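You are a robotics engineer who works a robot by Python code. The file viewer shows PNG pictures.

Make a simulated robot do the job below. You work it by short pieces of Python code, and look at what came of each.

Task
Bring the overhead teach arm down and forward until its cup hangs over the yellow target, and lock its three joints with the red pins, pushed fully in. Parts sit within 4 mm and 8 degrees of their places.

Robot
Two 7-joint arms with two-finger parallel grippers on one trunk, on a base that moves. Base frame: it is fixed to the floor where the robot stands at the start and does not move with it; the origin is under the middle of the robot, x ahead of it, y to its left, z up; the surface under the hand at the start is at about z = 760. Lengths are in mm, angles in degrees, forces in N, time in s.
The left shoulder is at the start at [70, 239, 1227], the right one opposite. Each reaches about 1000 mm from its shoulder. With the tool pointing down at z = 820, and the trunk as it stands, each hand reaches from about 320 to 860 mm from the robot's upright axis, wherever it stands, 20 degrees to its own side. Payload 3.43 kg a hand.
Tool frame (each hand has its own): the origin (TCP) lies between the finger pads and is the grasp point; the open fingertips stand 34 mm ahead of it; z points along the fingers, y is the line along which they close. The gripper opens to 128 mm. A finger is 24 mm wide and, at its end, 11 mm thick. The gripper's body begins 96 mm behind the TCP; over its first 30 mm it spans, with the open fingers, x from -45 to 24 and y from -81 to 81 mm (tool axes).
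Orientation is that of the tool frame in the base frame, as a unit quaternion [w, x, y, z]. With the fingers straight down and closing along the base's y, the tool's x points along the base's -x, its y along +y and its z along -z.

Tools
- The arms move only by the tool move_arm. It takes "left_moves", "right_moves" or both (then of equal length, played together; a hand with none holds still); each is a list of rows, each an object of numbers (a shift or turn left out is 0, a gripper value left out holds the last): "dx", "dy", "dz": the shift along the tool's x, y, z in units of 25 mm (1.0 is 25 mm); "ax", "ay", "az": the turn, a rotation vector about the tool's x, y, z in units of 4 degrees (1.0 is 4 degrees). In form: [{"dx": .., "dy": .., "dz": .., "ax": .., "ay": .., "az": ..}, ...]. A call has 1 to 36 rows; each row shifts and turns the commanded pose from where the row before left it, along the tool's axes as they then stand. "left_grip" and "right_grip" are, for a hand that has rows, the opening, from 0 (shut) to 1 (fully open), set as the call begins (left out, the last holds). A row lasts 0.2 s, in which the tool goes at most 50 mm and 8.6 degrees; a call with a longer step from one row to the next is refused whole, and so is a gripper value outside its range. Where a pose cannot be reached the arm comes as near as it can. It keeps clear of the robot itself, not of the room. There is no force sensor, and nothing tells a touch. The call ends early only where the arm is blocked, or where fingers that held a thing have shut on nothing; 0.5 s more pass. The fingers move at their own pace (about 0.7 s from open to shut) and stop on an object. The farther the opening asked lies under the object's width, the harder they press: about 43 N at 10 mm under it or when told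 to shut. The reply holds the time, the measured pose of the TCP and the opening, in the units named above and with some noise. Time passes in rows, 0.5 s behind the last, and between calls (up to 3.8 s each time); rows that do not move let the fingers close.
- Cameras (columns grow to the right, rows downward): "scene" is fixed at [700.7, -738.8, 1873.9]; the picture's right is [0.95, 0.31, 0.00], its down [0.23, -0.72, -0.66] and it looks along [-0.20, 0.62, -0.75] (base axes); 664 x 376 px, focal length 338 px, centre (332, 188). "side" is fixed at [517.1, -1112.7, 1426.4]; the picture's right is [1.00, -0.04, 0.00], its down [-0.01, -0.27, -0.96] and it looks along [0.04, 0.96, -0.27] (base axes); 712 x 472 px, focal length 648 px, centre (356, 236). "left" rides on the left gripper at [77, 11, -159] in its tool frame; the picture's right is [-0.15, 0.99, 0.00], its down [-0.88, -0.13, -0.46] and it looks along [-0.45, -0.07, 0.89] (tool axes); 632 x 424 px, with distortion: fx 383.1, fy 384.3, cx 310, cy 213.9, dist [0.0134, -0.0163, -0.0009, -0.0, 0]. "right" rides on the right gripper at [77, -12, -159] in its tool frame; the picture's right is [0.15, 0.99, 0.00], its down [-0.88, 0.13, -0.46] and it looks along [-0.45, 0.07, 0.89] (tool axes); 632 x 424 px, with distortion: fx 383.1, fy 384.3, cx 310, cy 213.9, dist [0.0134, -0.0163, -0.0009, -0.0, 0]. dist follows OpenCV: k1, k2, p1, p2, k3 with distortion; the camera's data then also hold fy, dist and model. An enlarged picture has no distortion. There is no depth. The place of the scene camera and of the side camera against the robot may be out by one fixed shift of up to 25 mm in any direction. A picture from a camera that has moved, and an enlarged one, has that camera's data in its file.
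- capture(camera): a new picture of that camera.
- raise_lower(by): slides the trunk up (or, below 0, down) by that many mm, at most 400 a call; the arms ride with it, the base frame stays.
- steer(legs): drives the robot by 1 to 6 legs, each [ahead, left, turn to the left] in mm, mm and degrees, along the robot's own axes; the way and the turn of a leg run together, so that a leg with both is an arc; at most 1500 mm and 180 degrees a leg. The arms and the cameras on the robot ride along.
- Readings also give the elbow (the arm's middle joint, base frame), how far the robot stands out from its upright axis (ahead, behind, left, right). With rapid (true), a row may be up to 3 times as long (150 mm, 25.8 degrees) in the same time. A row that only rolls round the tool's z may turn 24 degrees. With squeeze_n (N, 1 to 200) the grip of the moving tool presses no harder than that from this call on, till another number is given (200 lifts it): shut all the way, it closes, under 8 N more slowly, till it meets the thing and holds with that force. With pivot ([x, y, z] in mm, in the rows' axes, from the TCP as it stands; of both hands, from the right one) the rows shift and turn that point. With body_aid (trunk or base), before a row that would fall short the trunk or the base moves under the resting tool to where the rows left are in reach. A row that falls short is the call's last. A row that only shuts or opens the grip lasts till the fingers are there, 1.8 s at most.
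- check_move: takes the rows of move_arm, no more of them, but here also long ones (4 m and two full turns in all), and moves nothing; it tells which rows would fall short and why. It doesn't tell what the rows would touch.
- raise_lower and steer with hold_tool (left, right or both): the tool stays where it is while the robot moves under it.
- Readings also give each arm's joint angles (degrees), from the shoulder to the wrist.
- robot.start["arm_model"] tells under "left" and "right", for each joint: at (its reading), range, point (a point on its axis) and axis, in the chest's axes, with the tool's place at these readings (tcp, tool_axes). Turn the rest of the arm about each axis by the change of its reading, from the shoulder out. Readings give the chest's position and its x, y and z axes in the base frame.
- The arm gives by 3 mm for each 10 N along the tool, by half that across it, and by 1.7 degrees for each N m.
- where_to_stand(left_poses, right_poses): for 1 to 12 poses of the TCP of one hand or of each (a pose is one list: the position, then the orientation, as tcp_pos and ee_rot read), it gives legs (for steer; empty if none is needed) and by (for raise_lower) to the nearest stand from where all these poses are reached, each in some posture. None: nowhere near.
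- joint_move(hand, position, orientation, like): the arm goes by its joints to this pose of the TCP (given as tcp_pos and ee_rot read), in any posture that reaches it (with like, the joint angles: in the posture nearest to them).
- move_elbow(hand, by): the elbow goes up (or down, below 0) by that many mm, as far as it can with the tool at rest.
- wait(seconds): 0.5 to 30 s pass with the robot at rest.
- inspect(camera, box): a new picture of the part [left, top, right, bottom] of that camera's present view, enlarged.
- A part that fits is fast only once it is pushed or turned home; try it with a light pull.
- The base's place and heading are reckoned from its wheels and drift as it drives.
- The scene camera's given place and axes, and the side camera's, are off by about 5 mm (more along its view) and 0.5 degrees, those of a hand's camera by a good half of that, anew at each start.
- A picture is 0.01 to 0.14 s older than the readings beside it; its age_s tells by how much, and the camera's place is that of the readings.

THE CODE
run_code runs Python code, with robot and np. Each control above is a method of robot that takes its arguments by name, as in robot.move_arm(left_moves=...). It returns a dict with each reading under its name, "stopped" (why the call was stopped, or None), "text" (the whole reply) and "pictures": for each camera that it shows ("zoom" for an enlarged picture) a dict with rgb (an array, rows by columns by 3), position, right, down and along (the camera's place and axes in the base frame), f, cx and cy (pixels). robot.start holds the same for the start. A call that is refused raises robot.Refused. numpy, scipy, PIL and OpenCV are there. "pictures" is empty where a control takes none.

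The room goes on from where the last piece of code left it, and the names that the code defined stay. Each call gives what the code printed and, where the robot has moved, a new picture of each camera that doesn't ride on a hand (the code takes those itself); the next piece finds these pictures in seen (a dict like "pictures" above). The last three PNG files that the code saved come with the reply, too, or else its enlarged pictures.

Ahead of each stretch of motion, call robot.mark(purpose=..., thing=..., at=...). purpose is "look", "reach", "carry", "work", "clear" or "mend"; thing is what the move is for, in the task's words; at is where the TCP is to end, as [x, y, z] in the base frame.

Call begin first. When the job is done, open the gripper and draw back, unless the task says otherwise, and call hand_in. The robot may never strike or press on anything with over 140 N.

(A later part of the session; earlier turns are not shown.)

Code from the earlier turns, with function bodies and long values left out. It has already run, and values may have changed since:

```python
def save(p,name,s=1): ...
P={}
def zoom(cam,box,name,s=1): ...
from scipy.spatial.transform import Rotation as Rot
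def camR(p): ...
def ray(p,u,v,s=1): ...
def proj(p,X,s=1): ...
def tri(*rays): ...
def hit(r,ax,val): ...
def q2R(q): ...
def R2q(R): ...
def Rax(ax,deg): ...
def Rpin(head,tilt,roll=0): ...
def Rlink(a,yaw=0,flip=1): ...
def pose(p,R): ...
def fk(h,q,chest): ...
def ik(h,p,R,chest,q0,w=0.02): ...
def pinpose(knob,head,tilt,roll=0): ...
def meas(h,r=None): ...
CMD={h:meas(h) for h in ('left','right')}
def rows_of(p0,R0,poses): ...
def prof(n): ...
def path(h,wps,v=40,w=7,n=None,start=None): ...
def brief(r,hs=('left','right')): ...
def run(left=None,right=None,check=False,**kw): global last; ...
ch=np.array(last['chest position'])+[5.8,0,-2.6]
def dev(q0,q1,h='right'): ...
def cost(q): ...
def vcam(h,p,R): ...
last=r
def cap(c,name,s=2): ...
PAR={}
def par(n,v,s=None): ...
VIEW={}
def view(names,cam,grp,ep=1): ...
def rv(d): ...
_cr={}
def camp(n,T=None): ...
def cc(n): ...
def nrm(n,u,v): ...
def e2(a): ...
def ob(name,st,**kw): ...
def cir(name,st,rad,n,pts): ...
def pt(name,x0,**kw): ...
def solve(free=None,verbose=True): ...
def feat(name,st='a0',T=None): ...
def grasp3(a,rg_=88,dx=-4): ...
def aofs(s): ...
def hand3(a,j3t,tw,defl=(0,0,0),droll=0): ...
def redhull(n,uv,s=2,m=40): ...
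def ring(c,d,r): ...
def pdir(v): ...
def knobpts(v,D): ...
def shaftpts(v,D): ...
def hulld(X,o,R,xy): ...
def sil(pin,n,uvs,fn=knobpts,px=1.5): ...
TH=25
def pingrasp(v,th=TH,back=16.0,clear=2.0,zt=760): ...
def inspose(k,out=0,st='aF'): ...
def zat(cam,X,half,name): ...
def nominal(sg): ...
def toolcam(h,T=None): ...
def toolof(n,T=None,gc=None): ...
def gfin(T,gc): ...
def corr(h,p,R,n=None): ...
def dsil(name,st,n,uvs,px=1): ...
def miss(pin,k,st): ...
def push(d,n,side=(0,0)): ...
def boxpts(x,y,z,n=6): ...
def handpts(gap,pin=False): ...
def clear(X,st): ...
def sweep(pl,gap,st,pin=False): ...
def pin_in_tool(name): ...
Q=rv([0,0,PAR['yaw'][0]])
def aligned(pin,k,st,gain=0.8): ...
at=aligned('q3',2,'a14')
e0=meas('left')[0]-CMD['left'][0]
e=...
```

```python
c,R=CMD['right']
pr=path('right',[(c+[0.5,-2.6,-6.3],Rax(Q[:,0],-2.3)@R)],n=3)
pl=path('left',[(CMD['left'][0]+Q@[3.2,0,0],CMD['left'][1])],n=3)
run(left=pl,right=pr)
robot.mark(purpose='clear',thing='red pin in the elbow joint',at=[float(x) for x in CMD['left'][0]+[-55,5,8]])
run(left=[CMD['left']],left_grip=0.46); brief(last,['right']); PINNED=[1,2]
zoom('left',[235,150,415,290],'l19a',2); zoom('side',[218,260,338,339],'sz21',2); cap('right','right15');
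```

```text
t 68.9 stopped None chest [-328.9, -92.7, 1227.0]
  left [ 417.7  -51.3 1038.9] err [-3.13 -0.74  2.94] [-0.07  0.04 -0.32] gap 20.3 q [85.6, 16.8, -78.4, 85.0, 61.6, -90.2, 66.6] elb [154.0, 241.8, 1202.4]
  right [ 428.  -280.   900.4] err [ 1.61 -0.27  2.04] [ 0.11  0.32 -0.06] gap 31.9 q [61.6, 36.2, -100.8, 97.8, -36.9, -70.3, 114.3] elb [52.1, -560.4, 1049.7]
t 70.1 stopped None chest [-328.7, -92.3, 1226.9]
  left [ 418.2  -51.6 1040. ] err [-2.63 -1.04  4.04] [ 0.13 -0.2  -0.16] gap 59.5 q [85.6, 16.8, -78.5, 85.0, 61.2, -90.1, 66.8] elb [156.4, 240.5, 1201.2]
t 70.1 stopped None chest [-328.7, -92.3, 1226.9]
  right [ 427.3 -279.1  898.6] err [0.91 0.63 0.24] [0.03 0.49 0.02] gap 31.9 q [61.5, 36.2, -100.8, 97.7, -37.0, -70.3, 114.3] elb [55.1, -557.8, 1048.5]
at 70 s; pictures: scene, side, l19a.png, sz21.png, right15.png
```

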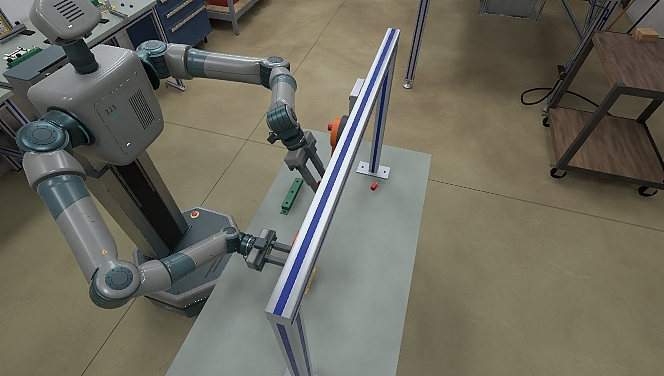

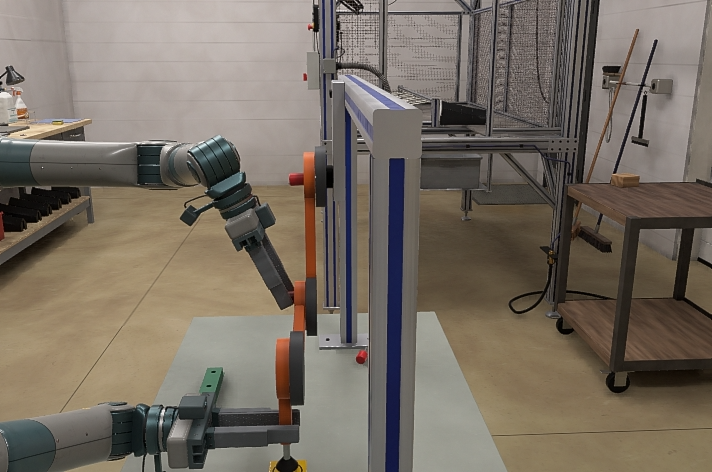

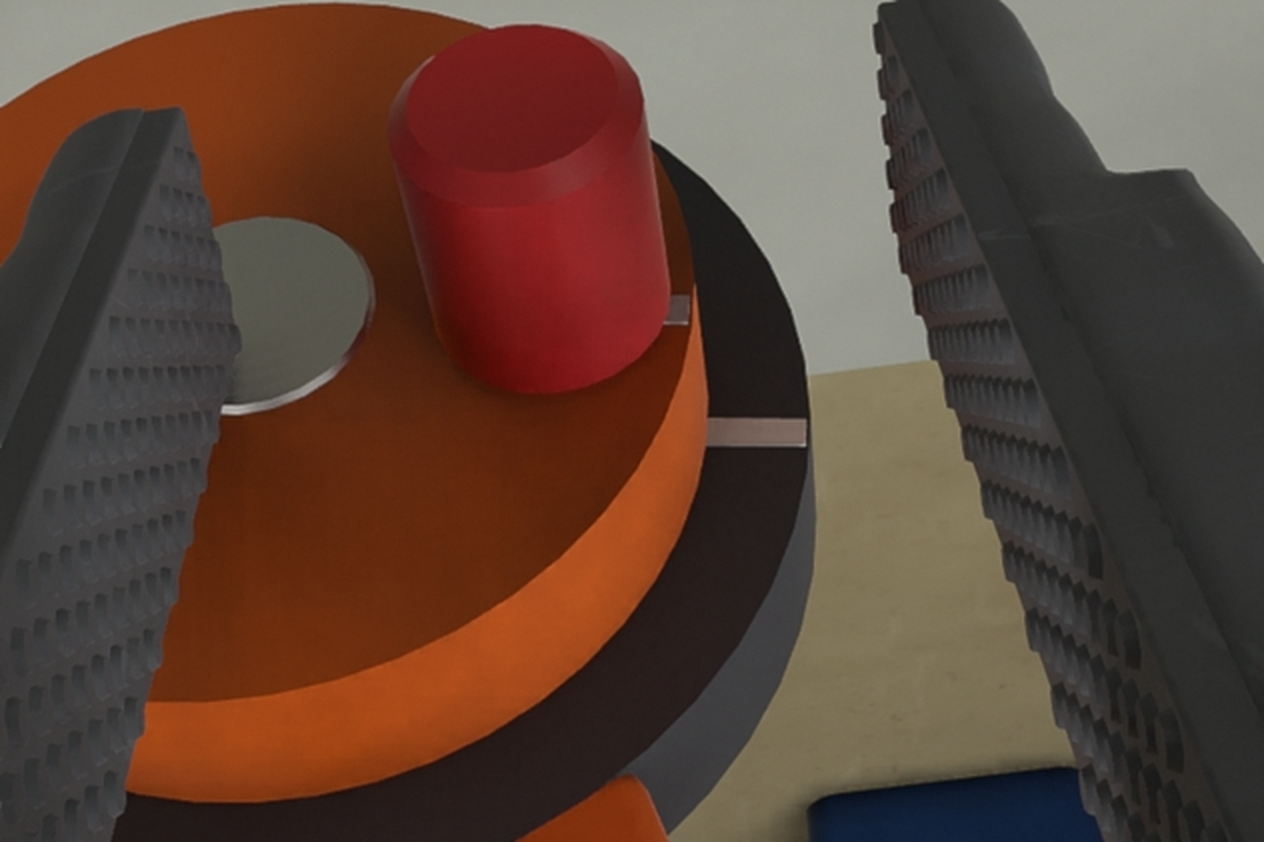

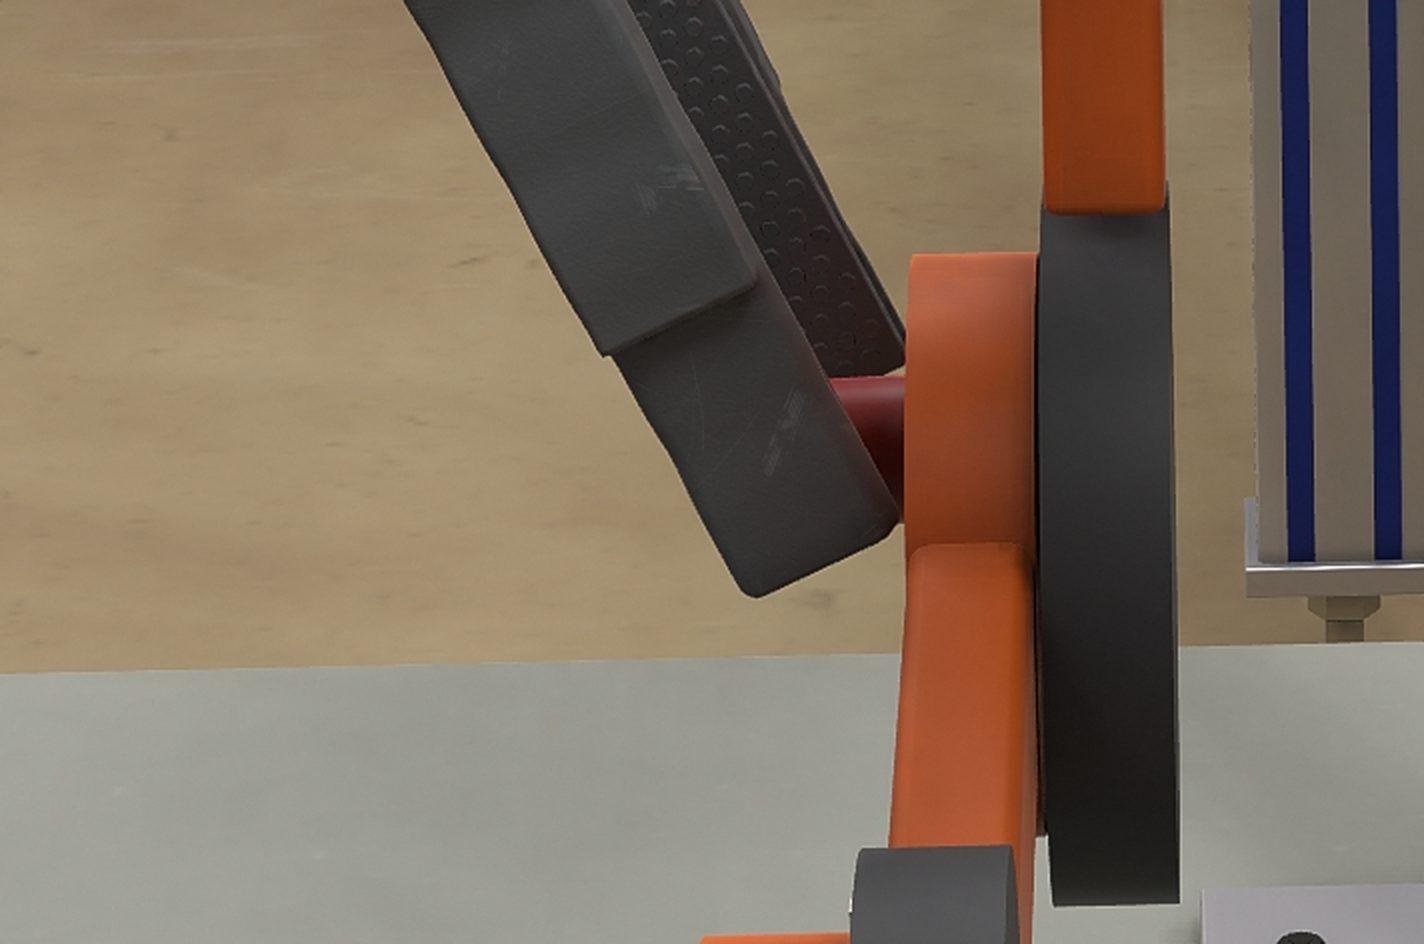

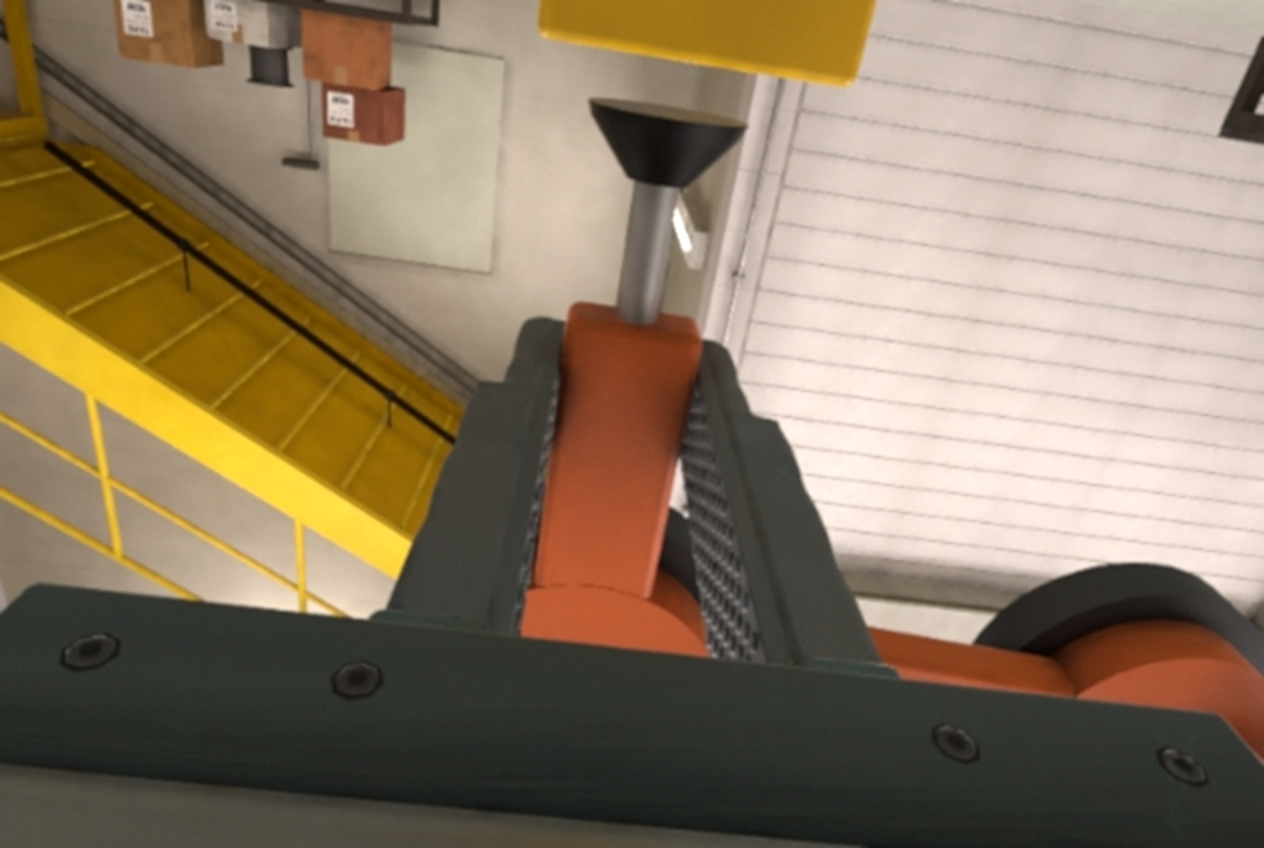

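```python
view(['l19a'],'left','l19'); view(['right15'],'right','r15'); view(['sz21'],'side','s',0)
par('a15',[-105,-175,-90])
ob('S2','a15',l19a=(806,431)); cir('J2','a15','Ro','l19a',[(10,98),(170,30),(330,3),(470,24),(690,270),(640,450),(520,590),(370,672),(160,702)])
ob('U3','a15',right15=(668,111)); cir('J3','a15','Ro','right15',[(535,588),(590,586),(650,598),(697,627)])
dsil('G3','a15','sz21',[(930,847)]); dsil('J3','a15','sz21',[(780,935)])
par('f1',[413,-305,822],[1.5,10,5]); par('f2',[412,-249,822],[1.5,10,5])
ob('f1',None,right13=(523,38),right15=(541,37)); ob('f2',None,right13=(836,79),right15=(853,85))
solve(free=['a14','a15','g_l19','g_r15','g_r13','f1','f2','lock']); print(np.diff(PAR['a15']),feat('U3','a15')-PAR['tgt'])
gD,RD=pingrasp(PAR['pD'],zt=760.7,back=16.3)
for dx in (90,110,130):
    print(dx); c2=ch+[dx,0,0]; q=np.array(last['left_joint angles'])
    H3=feat('H3','a15')
    L=[(gD,RD)]
    for roll in (0,-25):
        M=Rax(Q[:,0],roll)
        for o in (52,0): p,R=inspose(3,o,'a15'); L.append((H3+M@(p-H3),M@R))
    for p,R in L:
        q,e=ik('left',p,R,c2,q); pts=fk('left',q,c2)[2]; print('  ',q.round(0),round(e,1),pts[3].round(0),pts[5].round(0))
```

```text
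a14 [-105.14 -175.42  -89.79] +- [0.04 0.05 0.16]
a15 [-105.29 -175.48  -90.47] +- [0.12 0.06 0.21]
g_l19 [ 0.32 -0.69  0.06  0.16  0.08  0.01] +- [0.37 0.41 0.37 0.1  0.09 0.1 ]
g_r15 [-0.42  1.17  0.78 -0.14 -0.09  0.03] +- [0.34 0.45 0.44 0.12 0.1  0.1 ]
g_r13 [ 0.02 -0.08 -0.14 -0.01  0.    0.04] +- [0.31 0.29 0.31 0.07 0.07 0.07]
f1 [ 413.05 -305.77  822.01] +- [1.5  0.35 0.29]
f2 [ 412.03 -251.35  821.56] +- [1.5  0.55 0.29]
lock [-104.93  -70.05   84.52] +- [0.27 0.2  0.16]
rms 0.49203339993337863 bad [] []
[-70.19  85.  ] [ 0.65 -2.88 10.05]
90
   [ 70.  14. -82.  41.  50. -84. 105.] 0.0 [ 236.  216. 1089.] [ 540.   90. 1012.]
   [  87.   -9.  -81.   87.   62. -101.   92.] 0.0 [ 252.   50. 1211.] [ 251. -285. 1262.]
   [ 88.  -9. -81.  78.  61. -97.  84.] 0.0 [ 252.   47. 1215.] [ 303. -284. 1262.]
   [ 77.   3. -73. 103.  53. -87. 100.] 0.0 [ 255.  140. 1141.] [ 249. -183. 1239.]
   [ 78.   3. -73.  94.  54. -82.  92.] 0.0 [ 256.  140. 1146.] [ 301. -182. 1239.]
110
   [ 69.  17. -81.  51.  49. -87. 109.] 0.0 [ 247.  244. 1082.] [ 540.   90. 1012.]
   [  86.   -9.  -81.   91.   61. -103.   95.] 0.0 [ 271.   48. 1205.] [ 251. -285. 1262.]
   [ 87.  -9. -81.  82.  61. -99.  87.] 0.0 [ 272.   49. 1210.] [ 303. -284. 1262.]
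   [ 76.   3. -73. 106.  52. -89. 102.] 0.0 [ 274.  138. 1135.] [ 249. -183. 1239.]
   [ 77.   3. -72.  98.  53. -85.  95.] 0.0 [ 275.  140. 1140.] [ 301. -182. 1239.]
130
   [ 68.  20. -80.  58.  48. -90. 112.] 0.0 [ 259.  267. 1077.] [ 540.   90. 1012.]
   [  86.   -9.  -80.   94.   61. -106.   98.] 0.0 [ 291.   46. 1200.] [ 251. -285. 1262.]
   [  86.   -9.  -80.   85.   60. -101.   90.] 0.0 [ 292.   50. 1206.] [ 303. -284. 1262.]
   [ 76.   2. -73. 110.  51. -92. 104.] 0.0 [ 293.  134. 1130.] [ 249. -183. 1239.]
   [ 76.   3. -72. 101.  52. -87.  97.] 0.0 [ 294.  140. 1135.] [ 301. -182. 1239.]
at 70 s; pictures: none, as the robot has not moved
```

```python
c0,R0=CMD['left']; r0,RR0=CMD['right']
pl=path('left',[(c0+[-50,4,6],R0),([372,70,965],Rpin(18,TH)),([410,155,885],Rpin(42,TH))],v=38,w=7)
sweep(pl,59,'a15')
sweep([(pl[-1][0]+[d,0,0],pl[-1][1]) for d in (30,60,90,120,140)],59,'a15')
sweep(path('left',[(gD-RD[:,2]*40,RD),(gD,RD)],start=(pl[-1][0]+[110,0,0],pl[-1][1])),59,'a15')
pr=path('right',[(r0-RR0[:,2]*50,RR0),([255,-400,935],RR0)],n=len(pl))
sweep(pr,70,'a15')
rc=run(left=pl,right=pr,check=True)
if 'every row' in rc['text']:
    robot.mark(purpose='clear',thing='teach arm and the red pin in its elbow joint',at=[255,-400,935])
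    run(right=[CMD['right']],right_grip=0.56)
    run(left=pl,right=pr,right_grip=1.0)
    cap('right','right16'); cap('left','left20');
```

```text
[('J2', 7), ('K2', 14), ('K2', 26), ('K2', 20), ('K2', 20), ('K2', 38), ('K2', 65), ('K2', 63), ('K2', 67), ('K2', 74), ('K2', 75), ('K2', 77), ('K2', 79)]
[('G2', 74), ('K1', 66), ('G1', 58), ('L1', 47), ('L1', 41)]
[('L1', 47), ('L1', 34), ('G2', 22), ('G2', 16), ('G2', 26), ('G2', 34), ('table', 41), ('table', 23), ('table', 7), ('table', 2)]
[('L3', 15), ('L3', 15), ('L3', 16), ('L3', 30), ('table', 33), ('table', 36), ('table', 40), ('table', 44), ('table', 50), ('table', 57), ('table', 64), ('table', 69), ('table', 70)]
13 rows: every row is in reach
t 71.6 stopped None chest [-328.4, -92.9, 1226.9]
  right [ 426.6 -279.8  896.6] err [ 0.21 -0.07 -1.76] [ 0.19  0.   -0.14] gap 71.6 q [61.2, 36.0, -100.8, 97.4, -37.8, -70.5, 114.7] elb [54.6, -556.7, 1048.7]
t 74.8 stopped None chest [-328.9, -93.0, 1226.6]
  left [409.7 153.3 888.4] err [-0.3 -1.7  3.4] [ 0.08 -0.33 -0.11] gap 59.5 q [72.7, 30.8, -80.7, 85.5, 49.9, -91.3, 95.4] elb [105.3, 337.8, 1115.4]
  right [ 255.9 -398.6  935.5] err [0.9 1.4 0.5] [0.19 0.   0.02] gap 127.9 q [57.4, 61.1, -106.9, 127.0, -48.6, -78.0, 114.4] elb [-72.2, -694.2, 1092.4]
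at 75 s; pictures: scene, side, right16.png, left20.png
```

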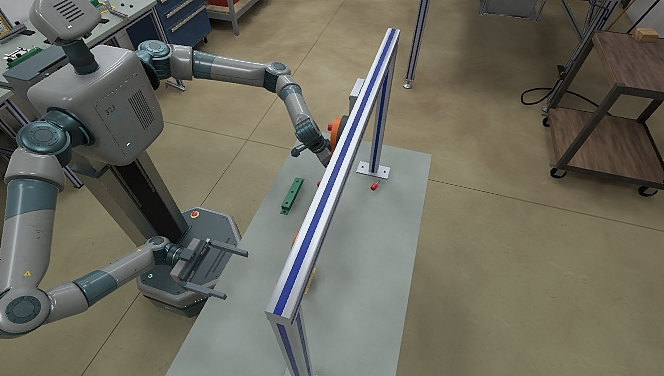

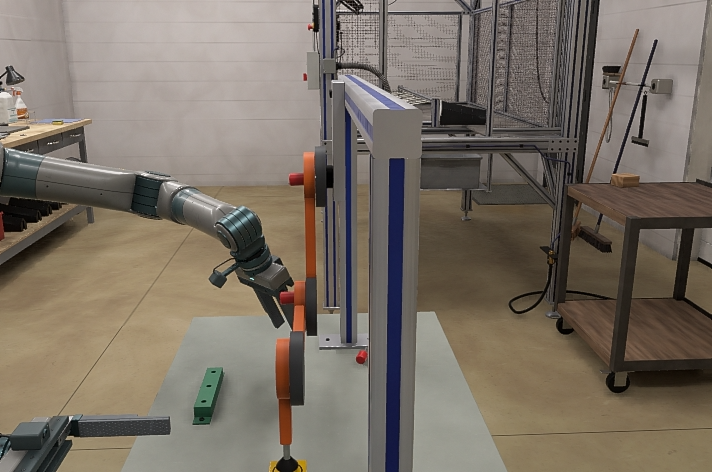

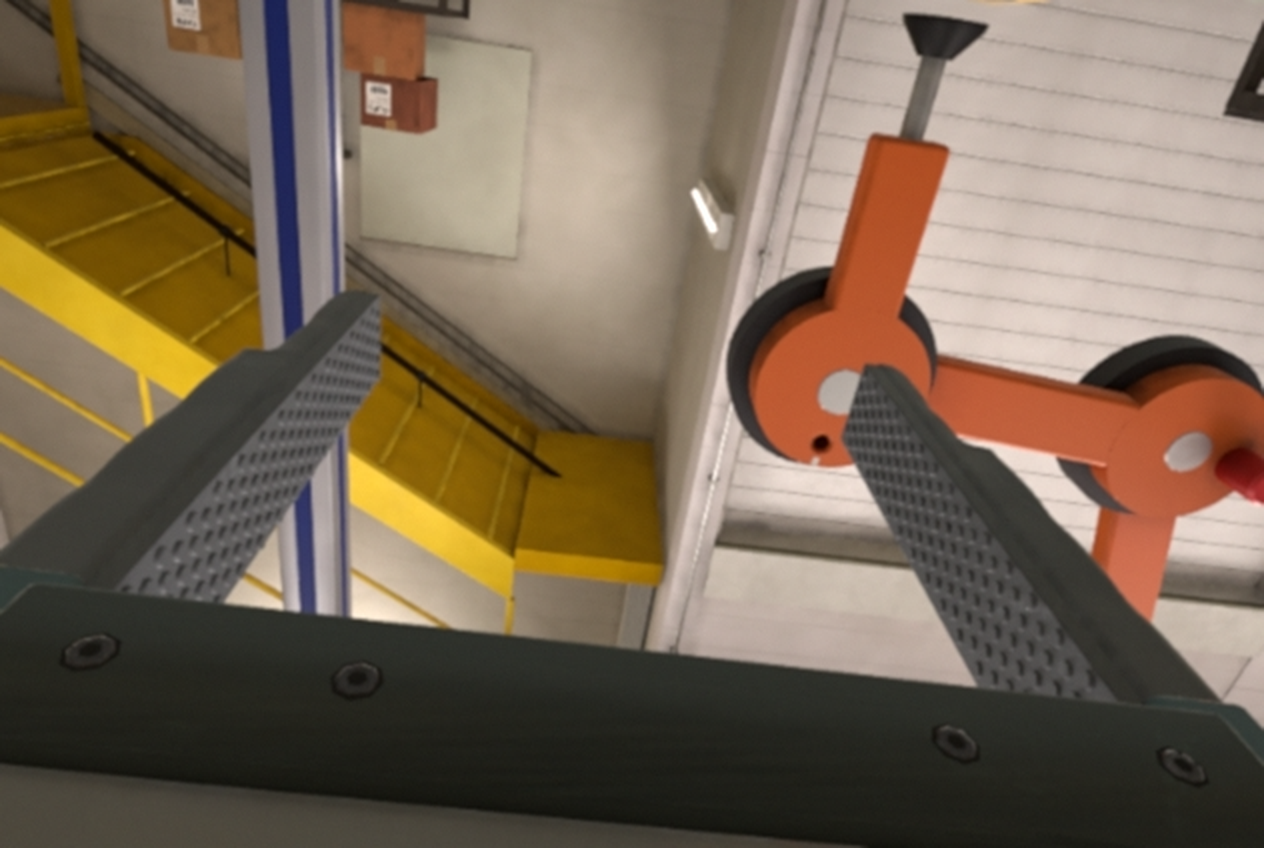

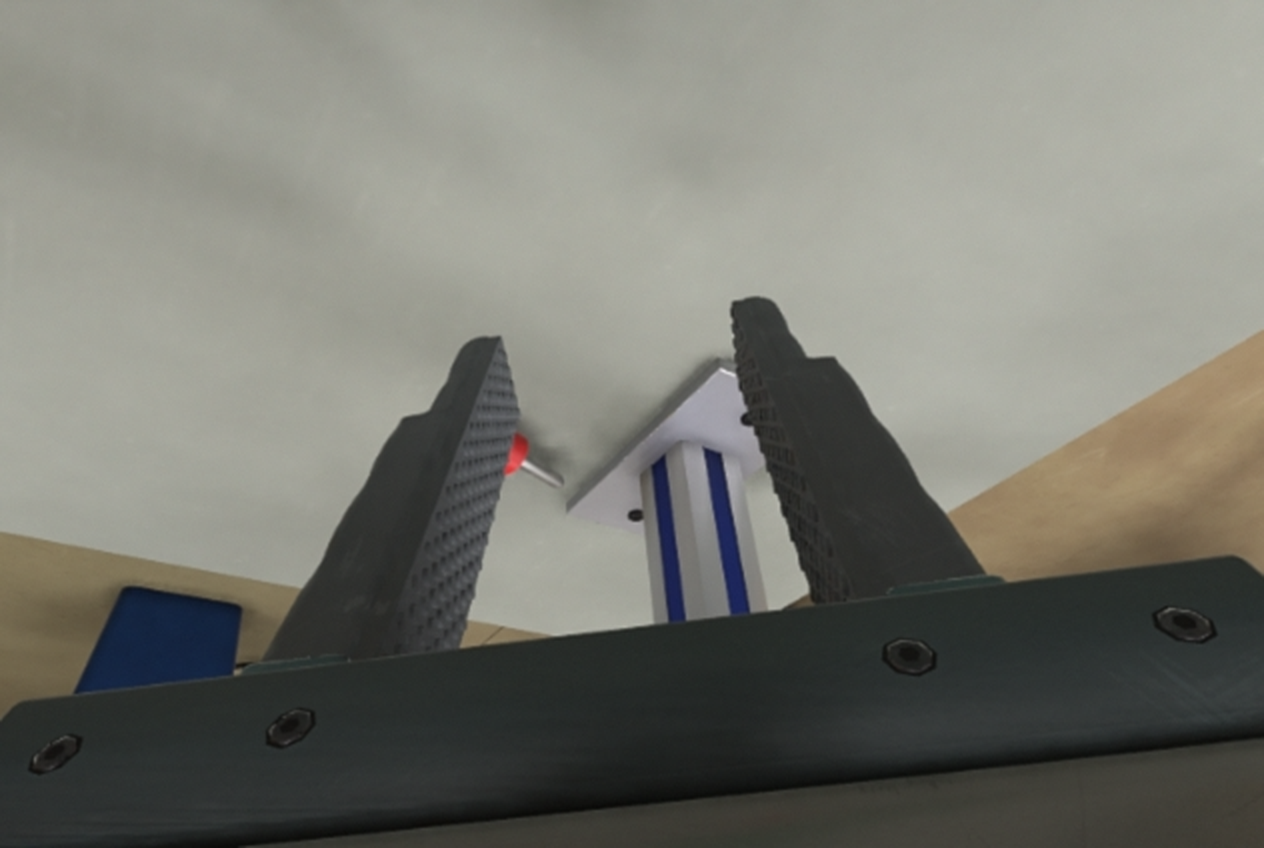

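```python
zoom('right',[340,0,632,270],'r16a',2)
robot.mark(purpose='reach',thing='red pin for the wrist joint',at=[float(x) for x in gD])
r=robot.steer(legs=[[105,0,0]]); last=r; print(r['stopped'],r['robot x, y, heading'])
CMD={h:meas(h) for h in ('left','right')}; brief(r)
cap('left','left21'); cap('right','right17');
```

```text
None [-224.5, -88.8, -0.1]
t 76.8 stopped None chest [-222.0, -93.7, 1226.2]
  left [516.2 153.  888. ] err [0. 0. 0.] [0. 0. 0.] gap 59.5 q [72.8, 30.8, -80.7, 85.5, 50.0, -91.5, 95.4] elb [212.2, 339.2, 1117.1]
  right [ 361.7 -398.9  935.5] err [0. 0. 0.] [0. 0. 0.] gap 127.9 q [57.4, 61.0, -106.9, 127.1, -48.6, -78.1, 114.4] elb [35.2, -691.8, 1091.1]
at 77 s; pictures: scene, side, r16a.png, left21.png, right17.png
```

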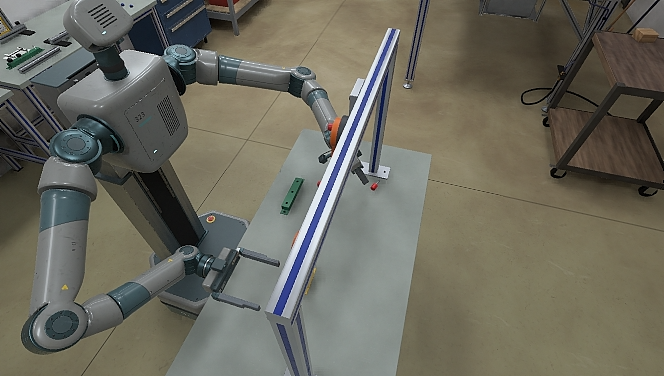

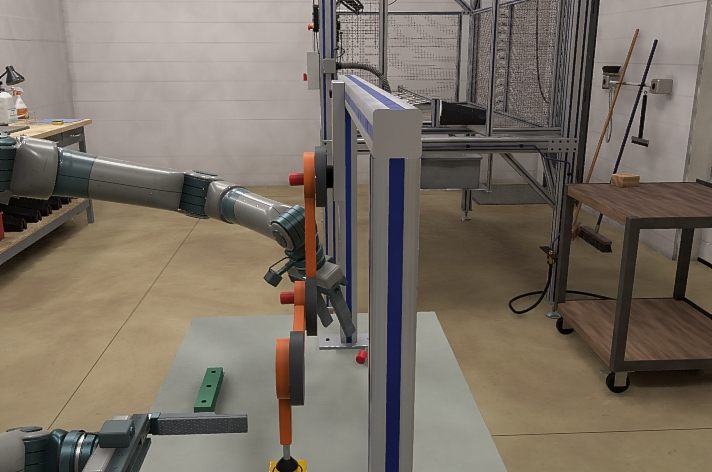

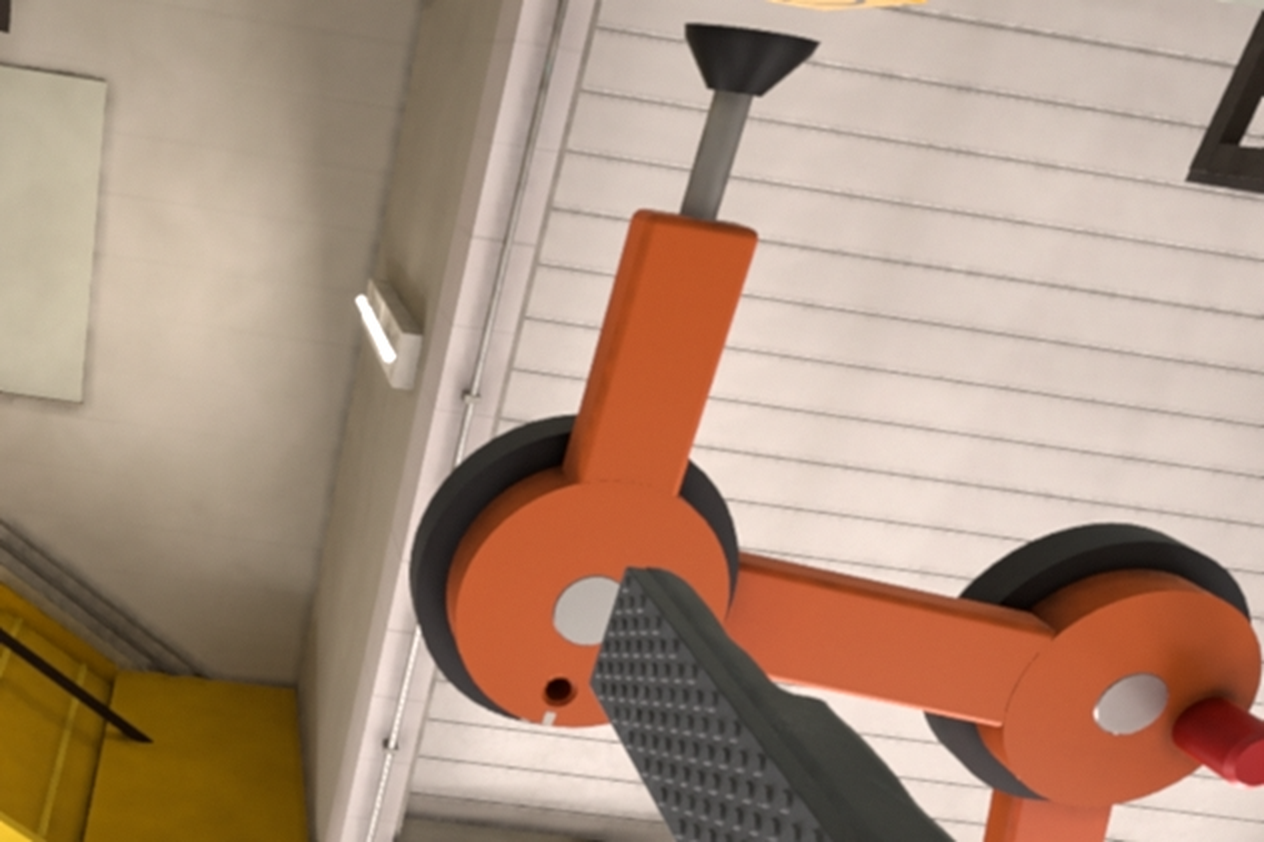

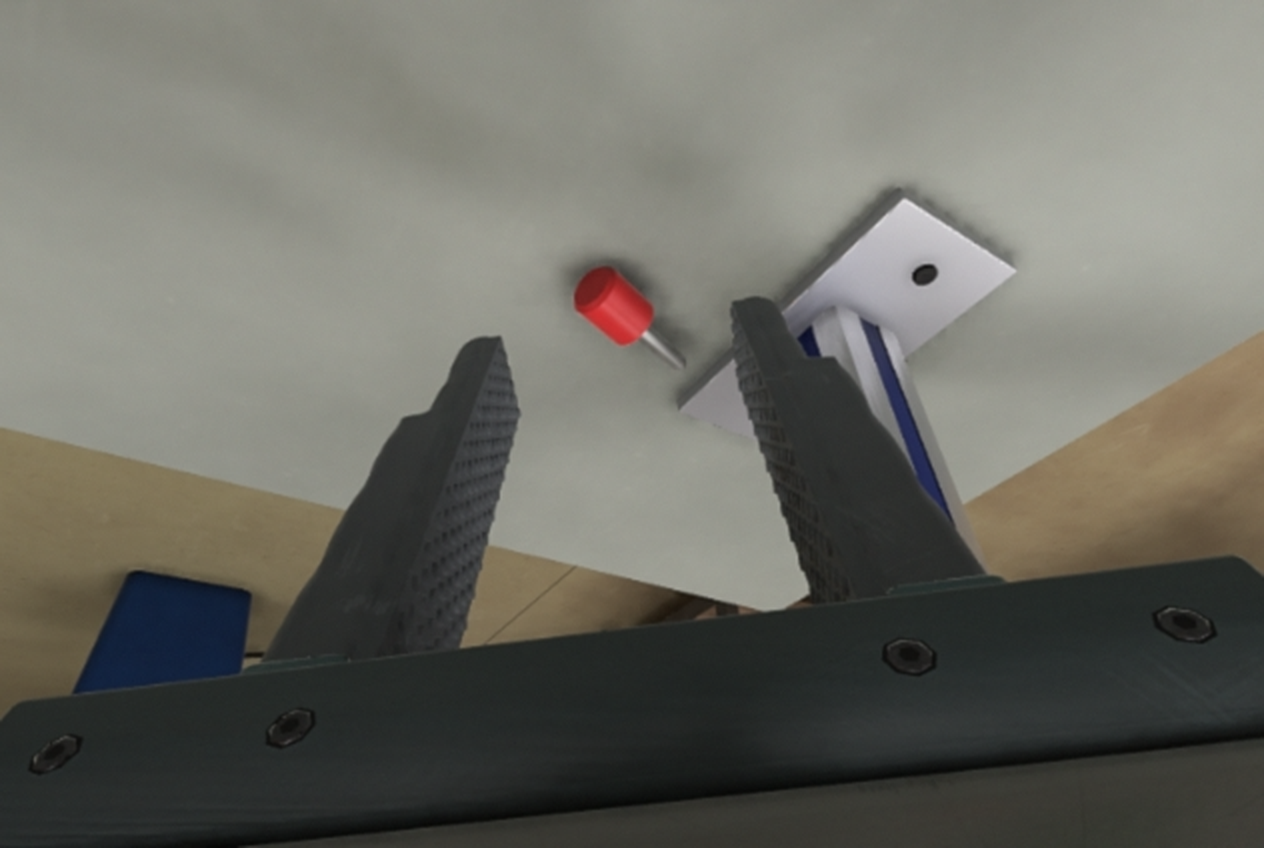

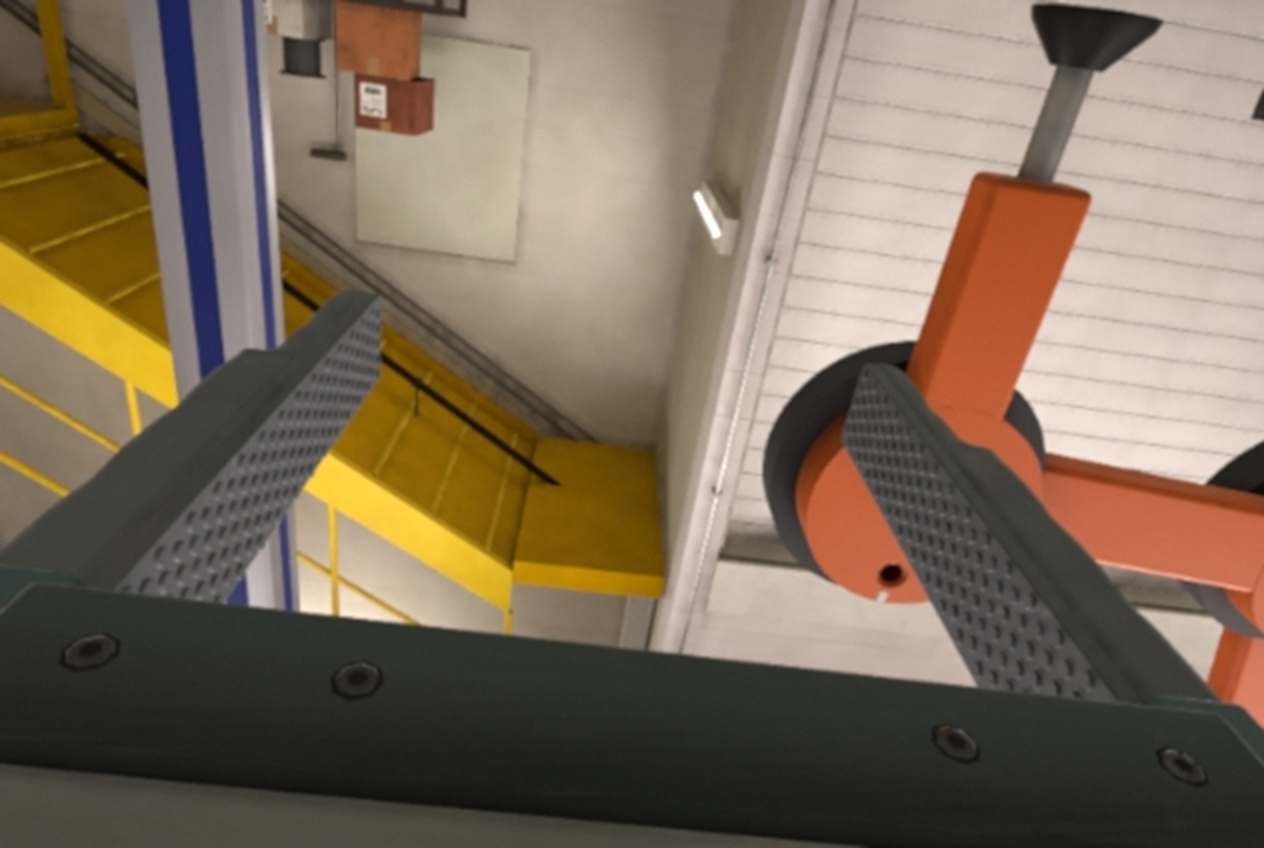

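```python
par('odo2',[0,0,0],[6,6,.3])
def camp(n,T=None):
    T=T or PAR; cam,grp,ep=VIEW[n]; p=P[n]
    if n not in _cr: _cr[n]=camR(p)
    R=_cr[n]; m=T['m_'+cam]+T['g_'+grp]
    o=p['position']+R@m[:3]; R=R@rv(m[3:])
    if ep!=1: od=T['odo' if ep==0 else 'odo2']; Q=rv([0,0,od[2]]); o=Q@o+[od[0],od[1],0]; R=Q@R
    return o,R
def torob(p,R):
    od=PAR['odo2']; Q=rv([0,0,od[2]]); return Q.T@(np.array(p)-[od[0],od[1],0]),Q.T@R
def tomod(p,R):
    od=PAR['odo2']; Q=rv([0,0,od[2]]); return Q@np.array(p)+[od[0],od[1],0],Q@R
zoom('left',[255,115,375,195],'l21a',2); zoom('side',[310,320,430,399],'sz22',2)
view(['r16a'],'right','r16'); view(['left20'],'left','l20'); view(['left21','l21a'],'left','l21',2); view(['right17'],'right','r17',2); view(['sz22'],'side','s',0)
par('a16',PAR['a15'])
ob('U3','a16',r16a=(752,33),right17=(1097,12)); ob('H3','a16',r16a=(558,692),right17=(892,576)); ob('M3','a16',r16a=(549,718),right17=(882,597)); ob('C2','a16',r16a=(1131,704))
ob('b2',None,left20=(635,515),left17=(1162,242)); ob('b1',None,left21=(925,274),left17=(1236,100)); ob('tb',None,left17=(256,148))
sil('pD','left17',redhull('left17',(1017,237)))
sil('pD','l21a',redhull('l21a',(550,400)),px=2); sil('pD','sz22',redhull('sz22',proj(cc('sz22'),PAR['pD'][:3]-13*pdir(PAR['pD']),2)))
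solve(free=['odo2','a16','pD','g_r16','g_r17','g_l20','g_l21','b1','b2']); print(np.diff(PAR['a16']),feat('U3','a16')-PAR['tgt'])
gD,RD=torob(*pingrasp(PAR['pD'],zt=760.7,back=16.3))
c0,R0=CMD['left']
pl=path('left',[(gD+[-10,-2,58],Rpin(56,TH)),(gD-RD[:,2]*32,RD)],v=30,w=7)
sweep([tomod(*x) for x in pl],59,'a16'); run(left=pl+[(gD,RD)],check=True);
```

```text
odo2 [-0.63 -0.74  0.16] +- [0.59 1.22 0.11]
a16 [-105.58 -175.17  -89.86] +- [0.2  0.15 0.16]
pD [577.5  212.38 771.77  73.    -0.  ] +- [0.1  0.13 0.1  0.32 0.29]
g_r16 [ 0.22  0.12  0.01 -0.06  0.11  0.1 ] +- [0.4  0.38 0.37 0.08 0.09 0.1 ]
g_r17 [-0.19  0.13  0.05 -0.05 -0.06  0.01] +- [0.4  0.38 0.39 0.09 0.1  0.09]
g_l20 [ 0.15  0.07 -0.01 -0.03  0.08 -0.01] +- [0.4  0.39 0.4  0.08 0.09 0.1 ]
g_l21 [ 0.12 -0.04  0.15  0.01  0.04  0.01] +- [0.4  0.36 0.39 0.08 0.1  0.1 ]
b1 [496.78 299.03 771.51] +- [0.42 0.61 0.68]
b2 [596.82 300.98 771.47] +- [0.63 0.91 0.86]
rms 0.485236942802877 bad [] []
[-69.6   85.31] [ 0.63 -2.15  9.28]
[('L1', 52), ('L1', 49), ('G2', 51), ('post', 49), ('table', 46), ('table', 37), ('table', 32), ('table', 31)]
9 rows: every row is in reach
at 77 s; pictures: scene, side, l21a.png, sz22.png
```

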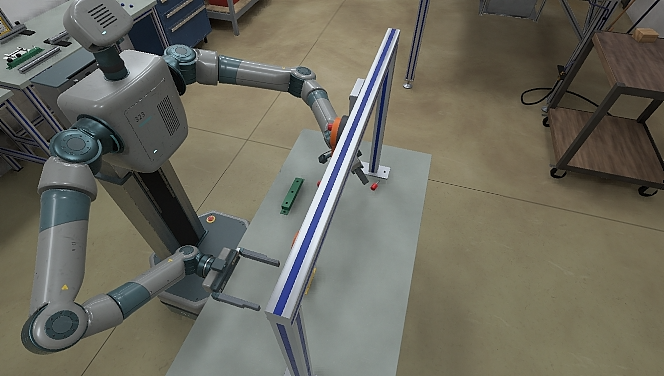

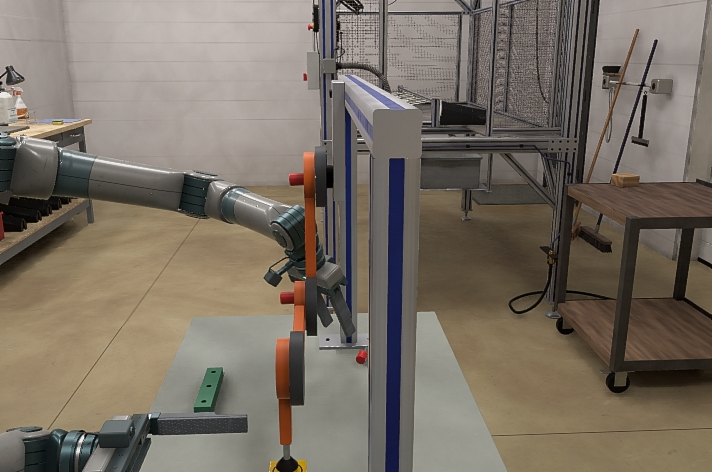

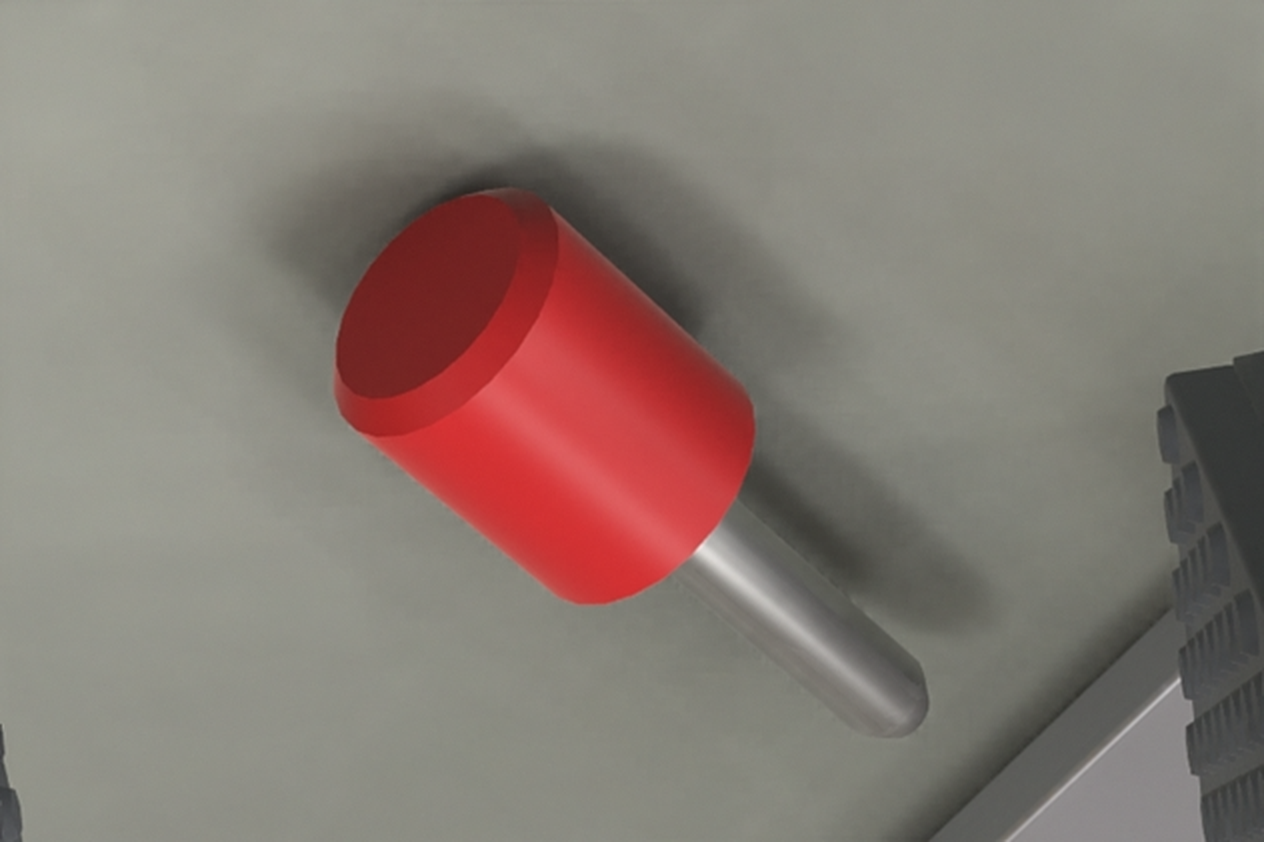

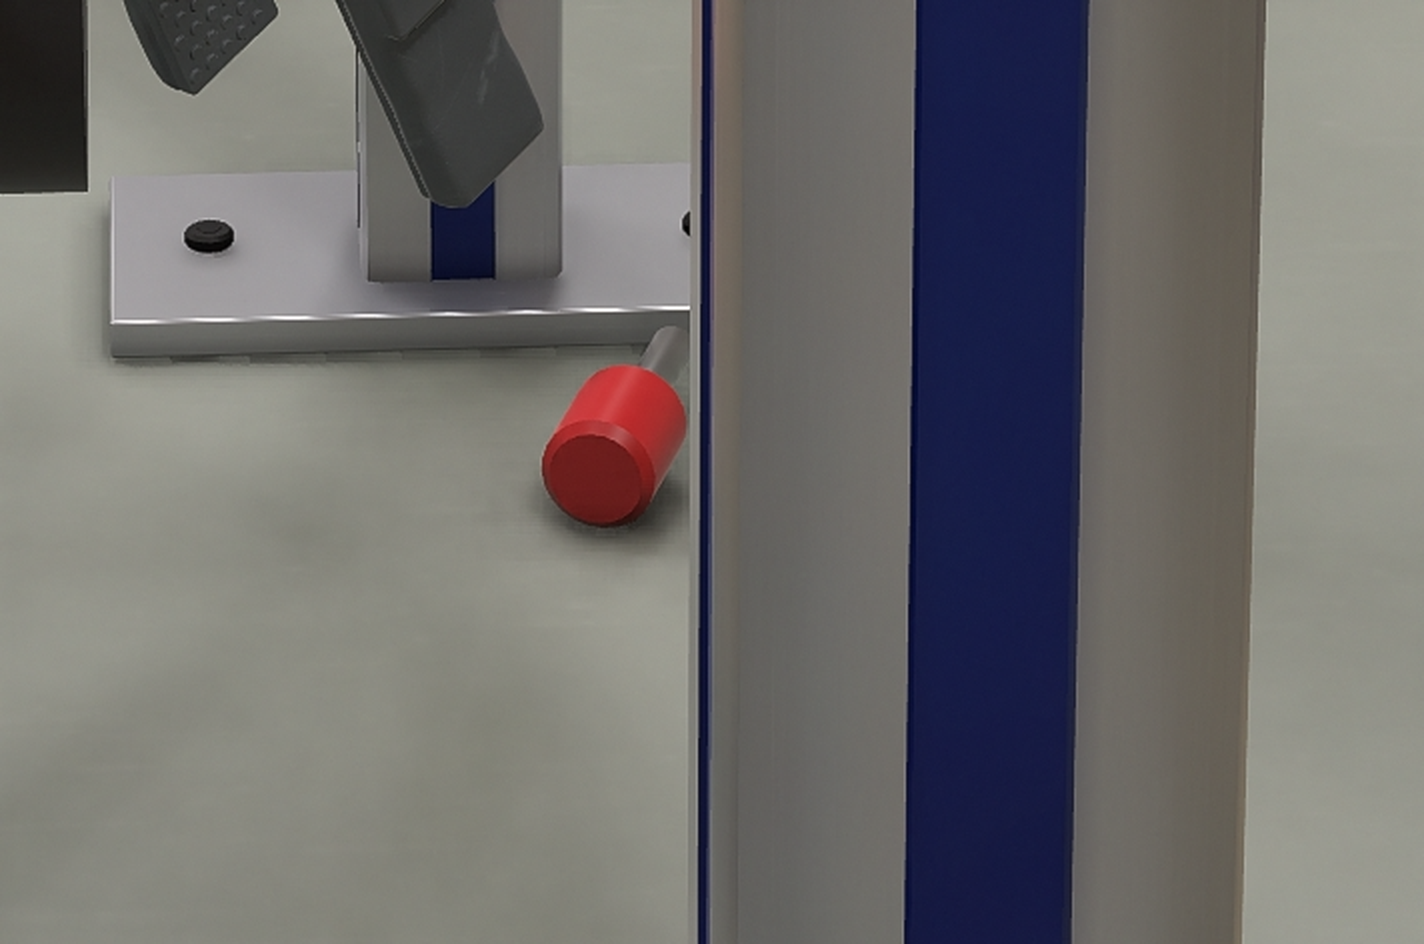

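```python
pl=path('left',[(gD+[-10,-2,58],Rpin(56,TH)),(gD-RD[:,2]*34,RD),(gD-RD[:,2]*8,RD)],v=16,w=6)
run(left=pl); print(meas('left')[0]-gD)
x,e=pin_in_tool('l22a'); print(x,e)
view(['l22a'],'left','l22',2); sil('pD','l22a',redhull('l22a',(620,330)),px=2); solve(free=['odo2','g_l22','g_l21','g_r17'])
p,R=toolof('l22a'); print(R.T@(PAR['pD'][:3]-p),R.T@pdir(PAR['pD']))
```

```text
t 80.5 stopped None chest [-221.4, -94.6, 1225.8]
  left [569.5 182.  805.6] err [ 0.3   1.23 -0.24] [0.04 0.03 0.09] gap 59.5 q [69.6, 16.2, -78.9, 48.7, 47.7, -87.8, 107.3] elb [243.5, 234.1, 1083.3]
[-0.7  -2.    7.01]
[-13.55  -0.8   43.67] 0.7200450814191464
odo2 [-0.86 -0.98  0.16] +- [0.44 0.94 0.09]
g_l22 [ 0.05 -0.09 -0.07  0.02  0.01  0.  ] +- [0.35 0.32 0.37 0.08 0.09 0.1 ]
g_l21 [ 0.12  0.04  0.2  -0.02  0.04  0.01] +- [0.36 0.34 0.39 0.07 0.08 0.09]
g_r17 [-0.15  0.12  0.08 -0.04 -0.05  0.01] +- [0.38 0.35 0.38 0.08 0.09 0.09]
rms 0.48477181472118075 bad [] []
[-13.49  -0.82  43.56] [-0.91 -0.    0.42]
at 80 s; pictures: scene, side, l22a.png
```

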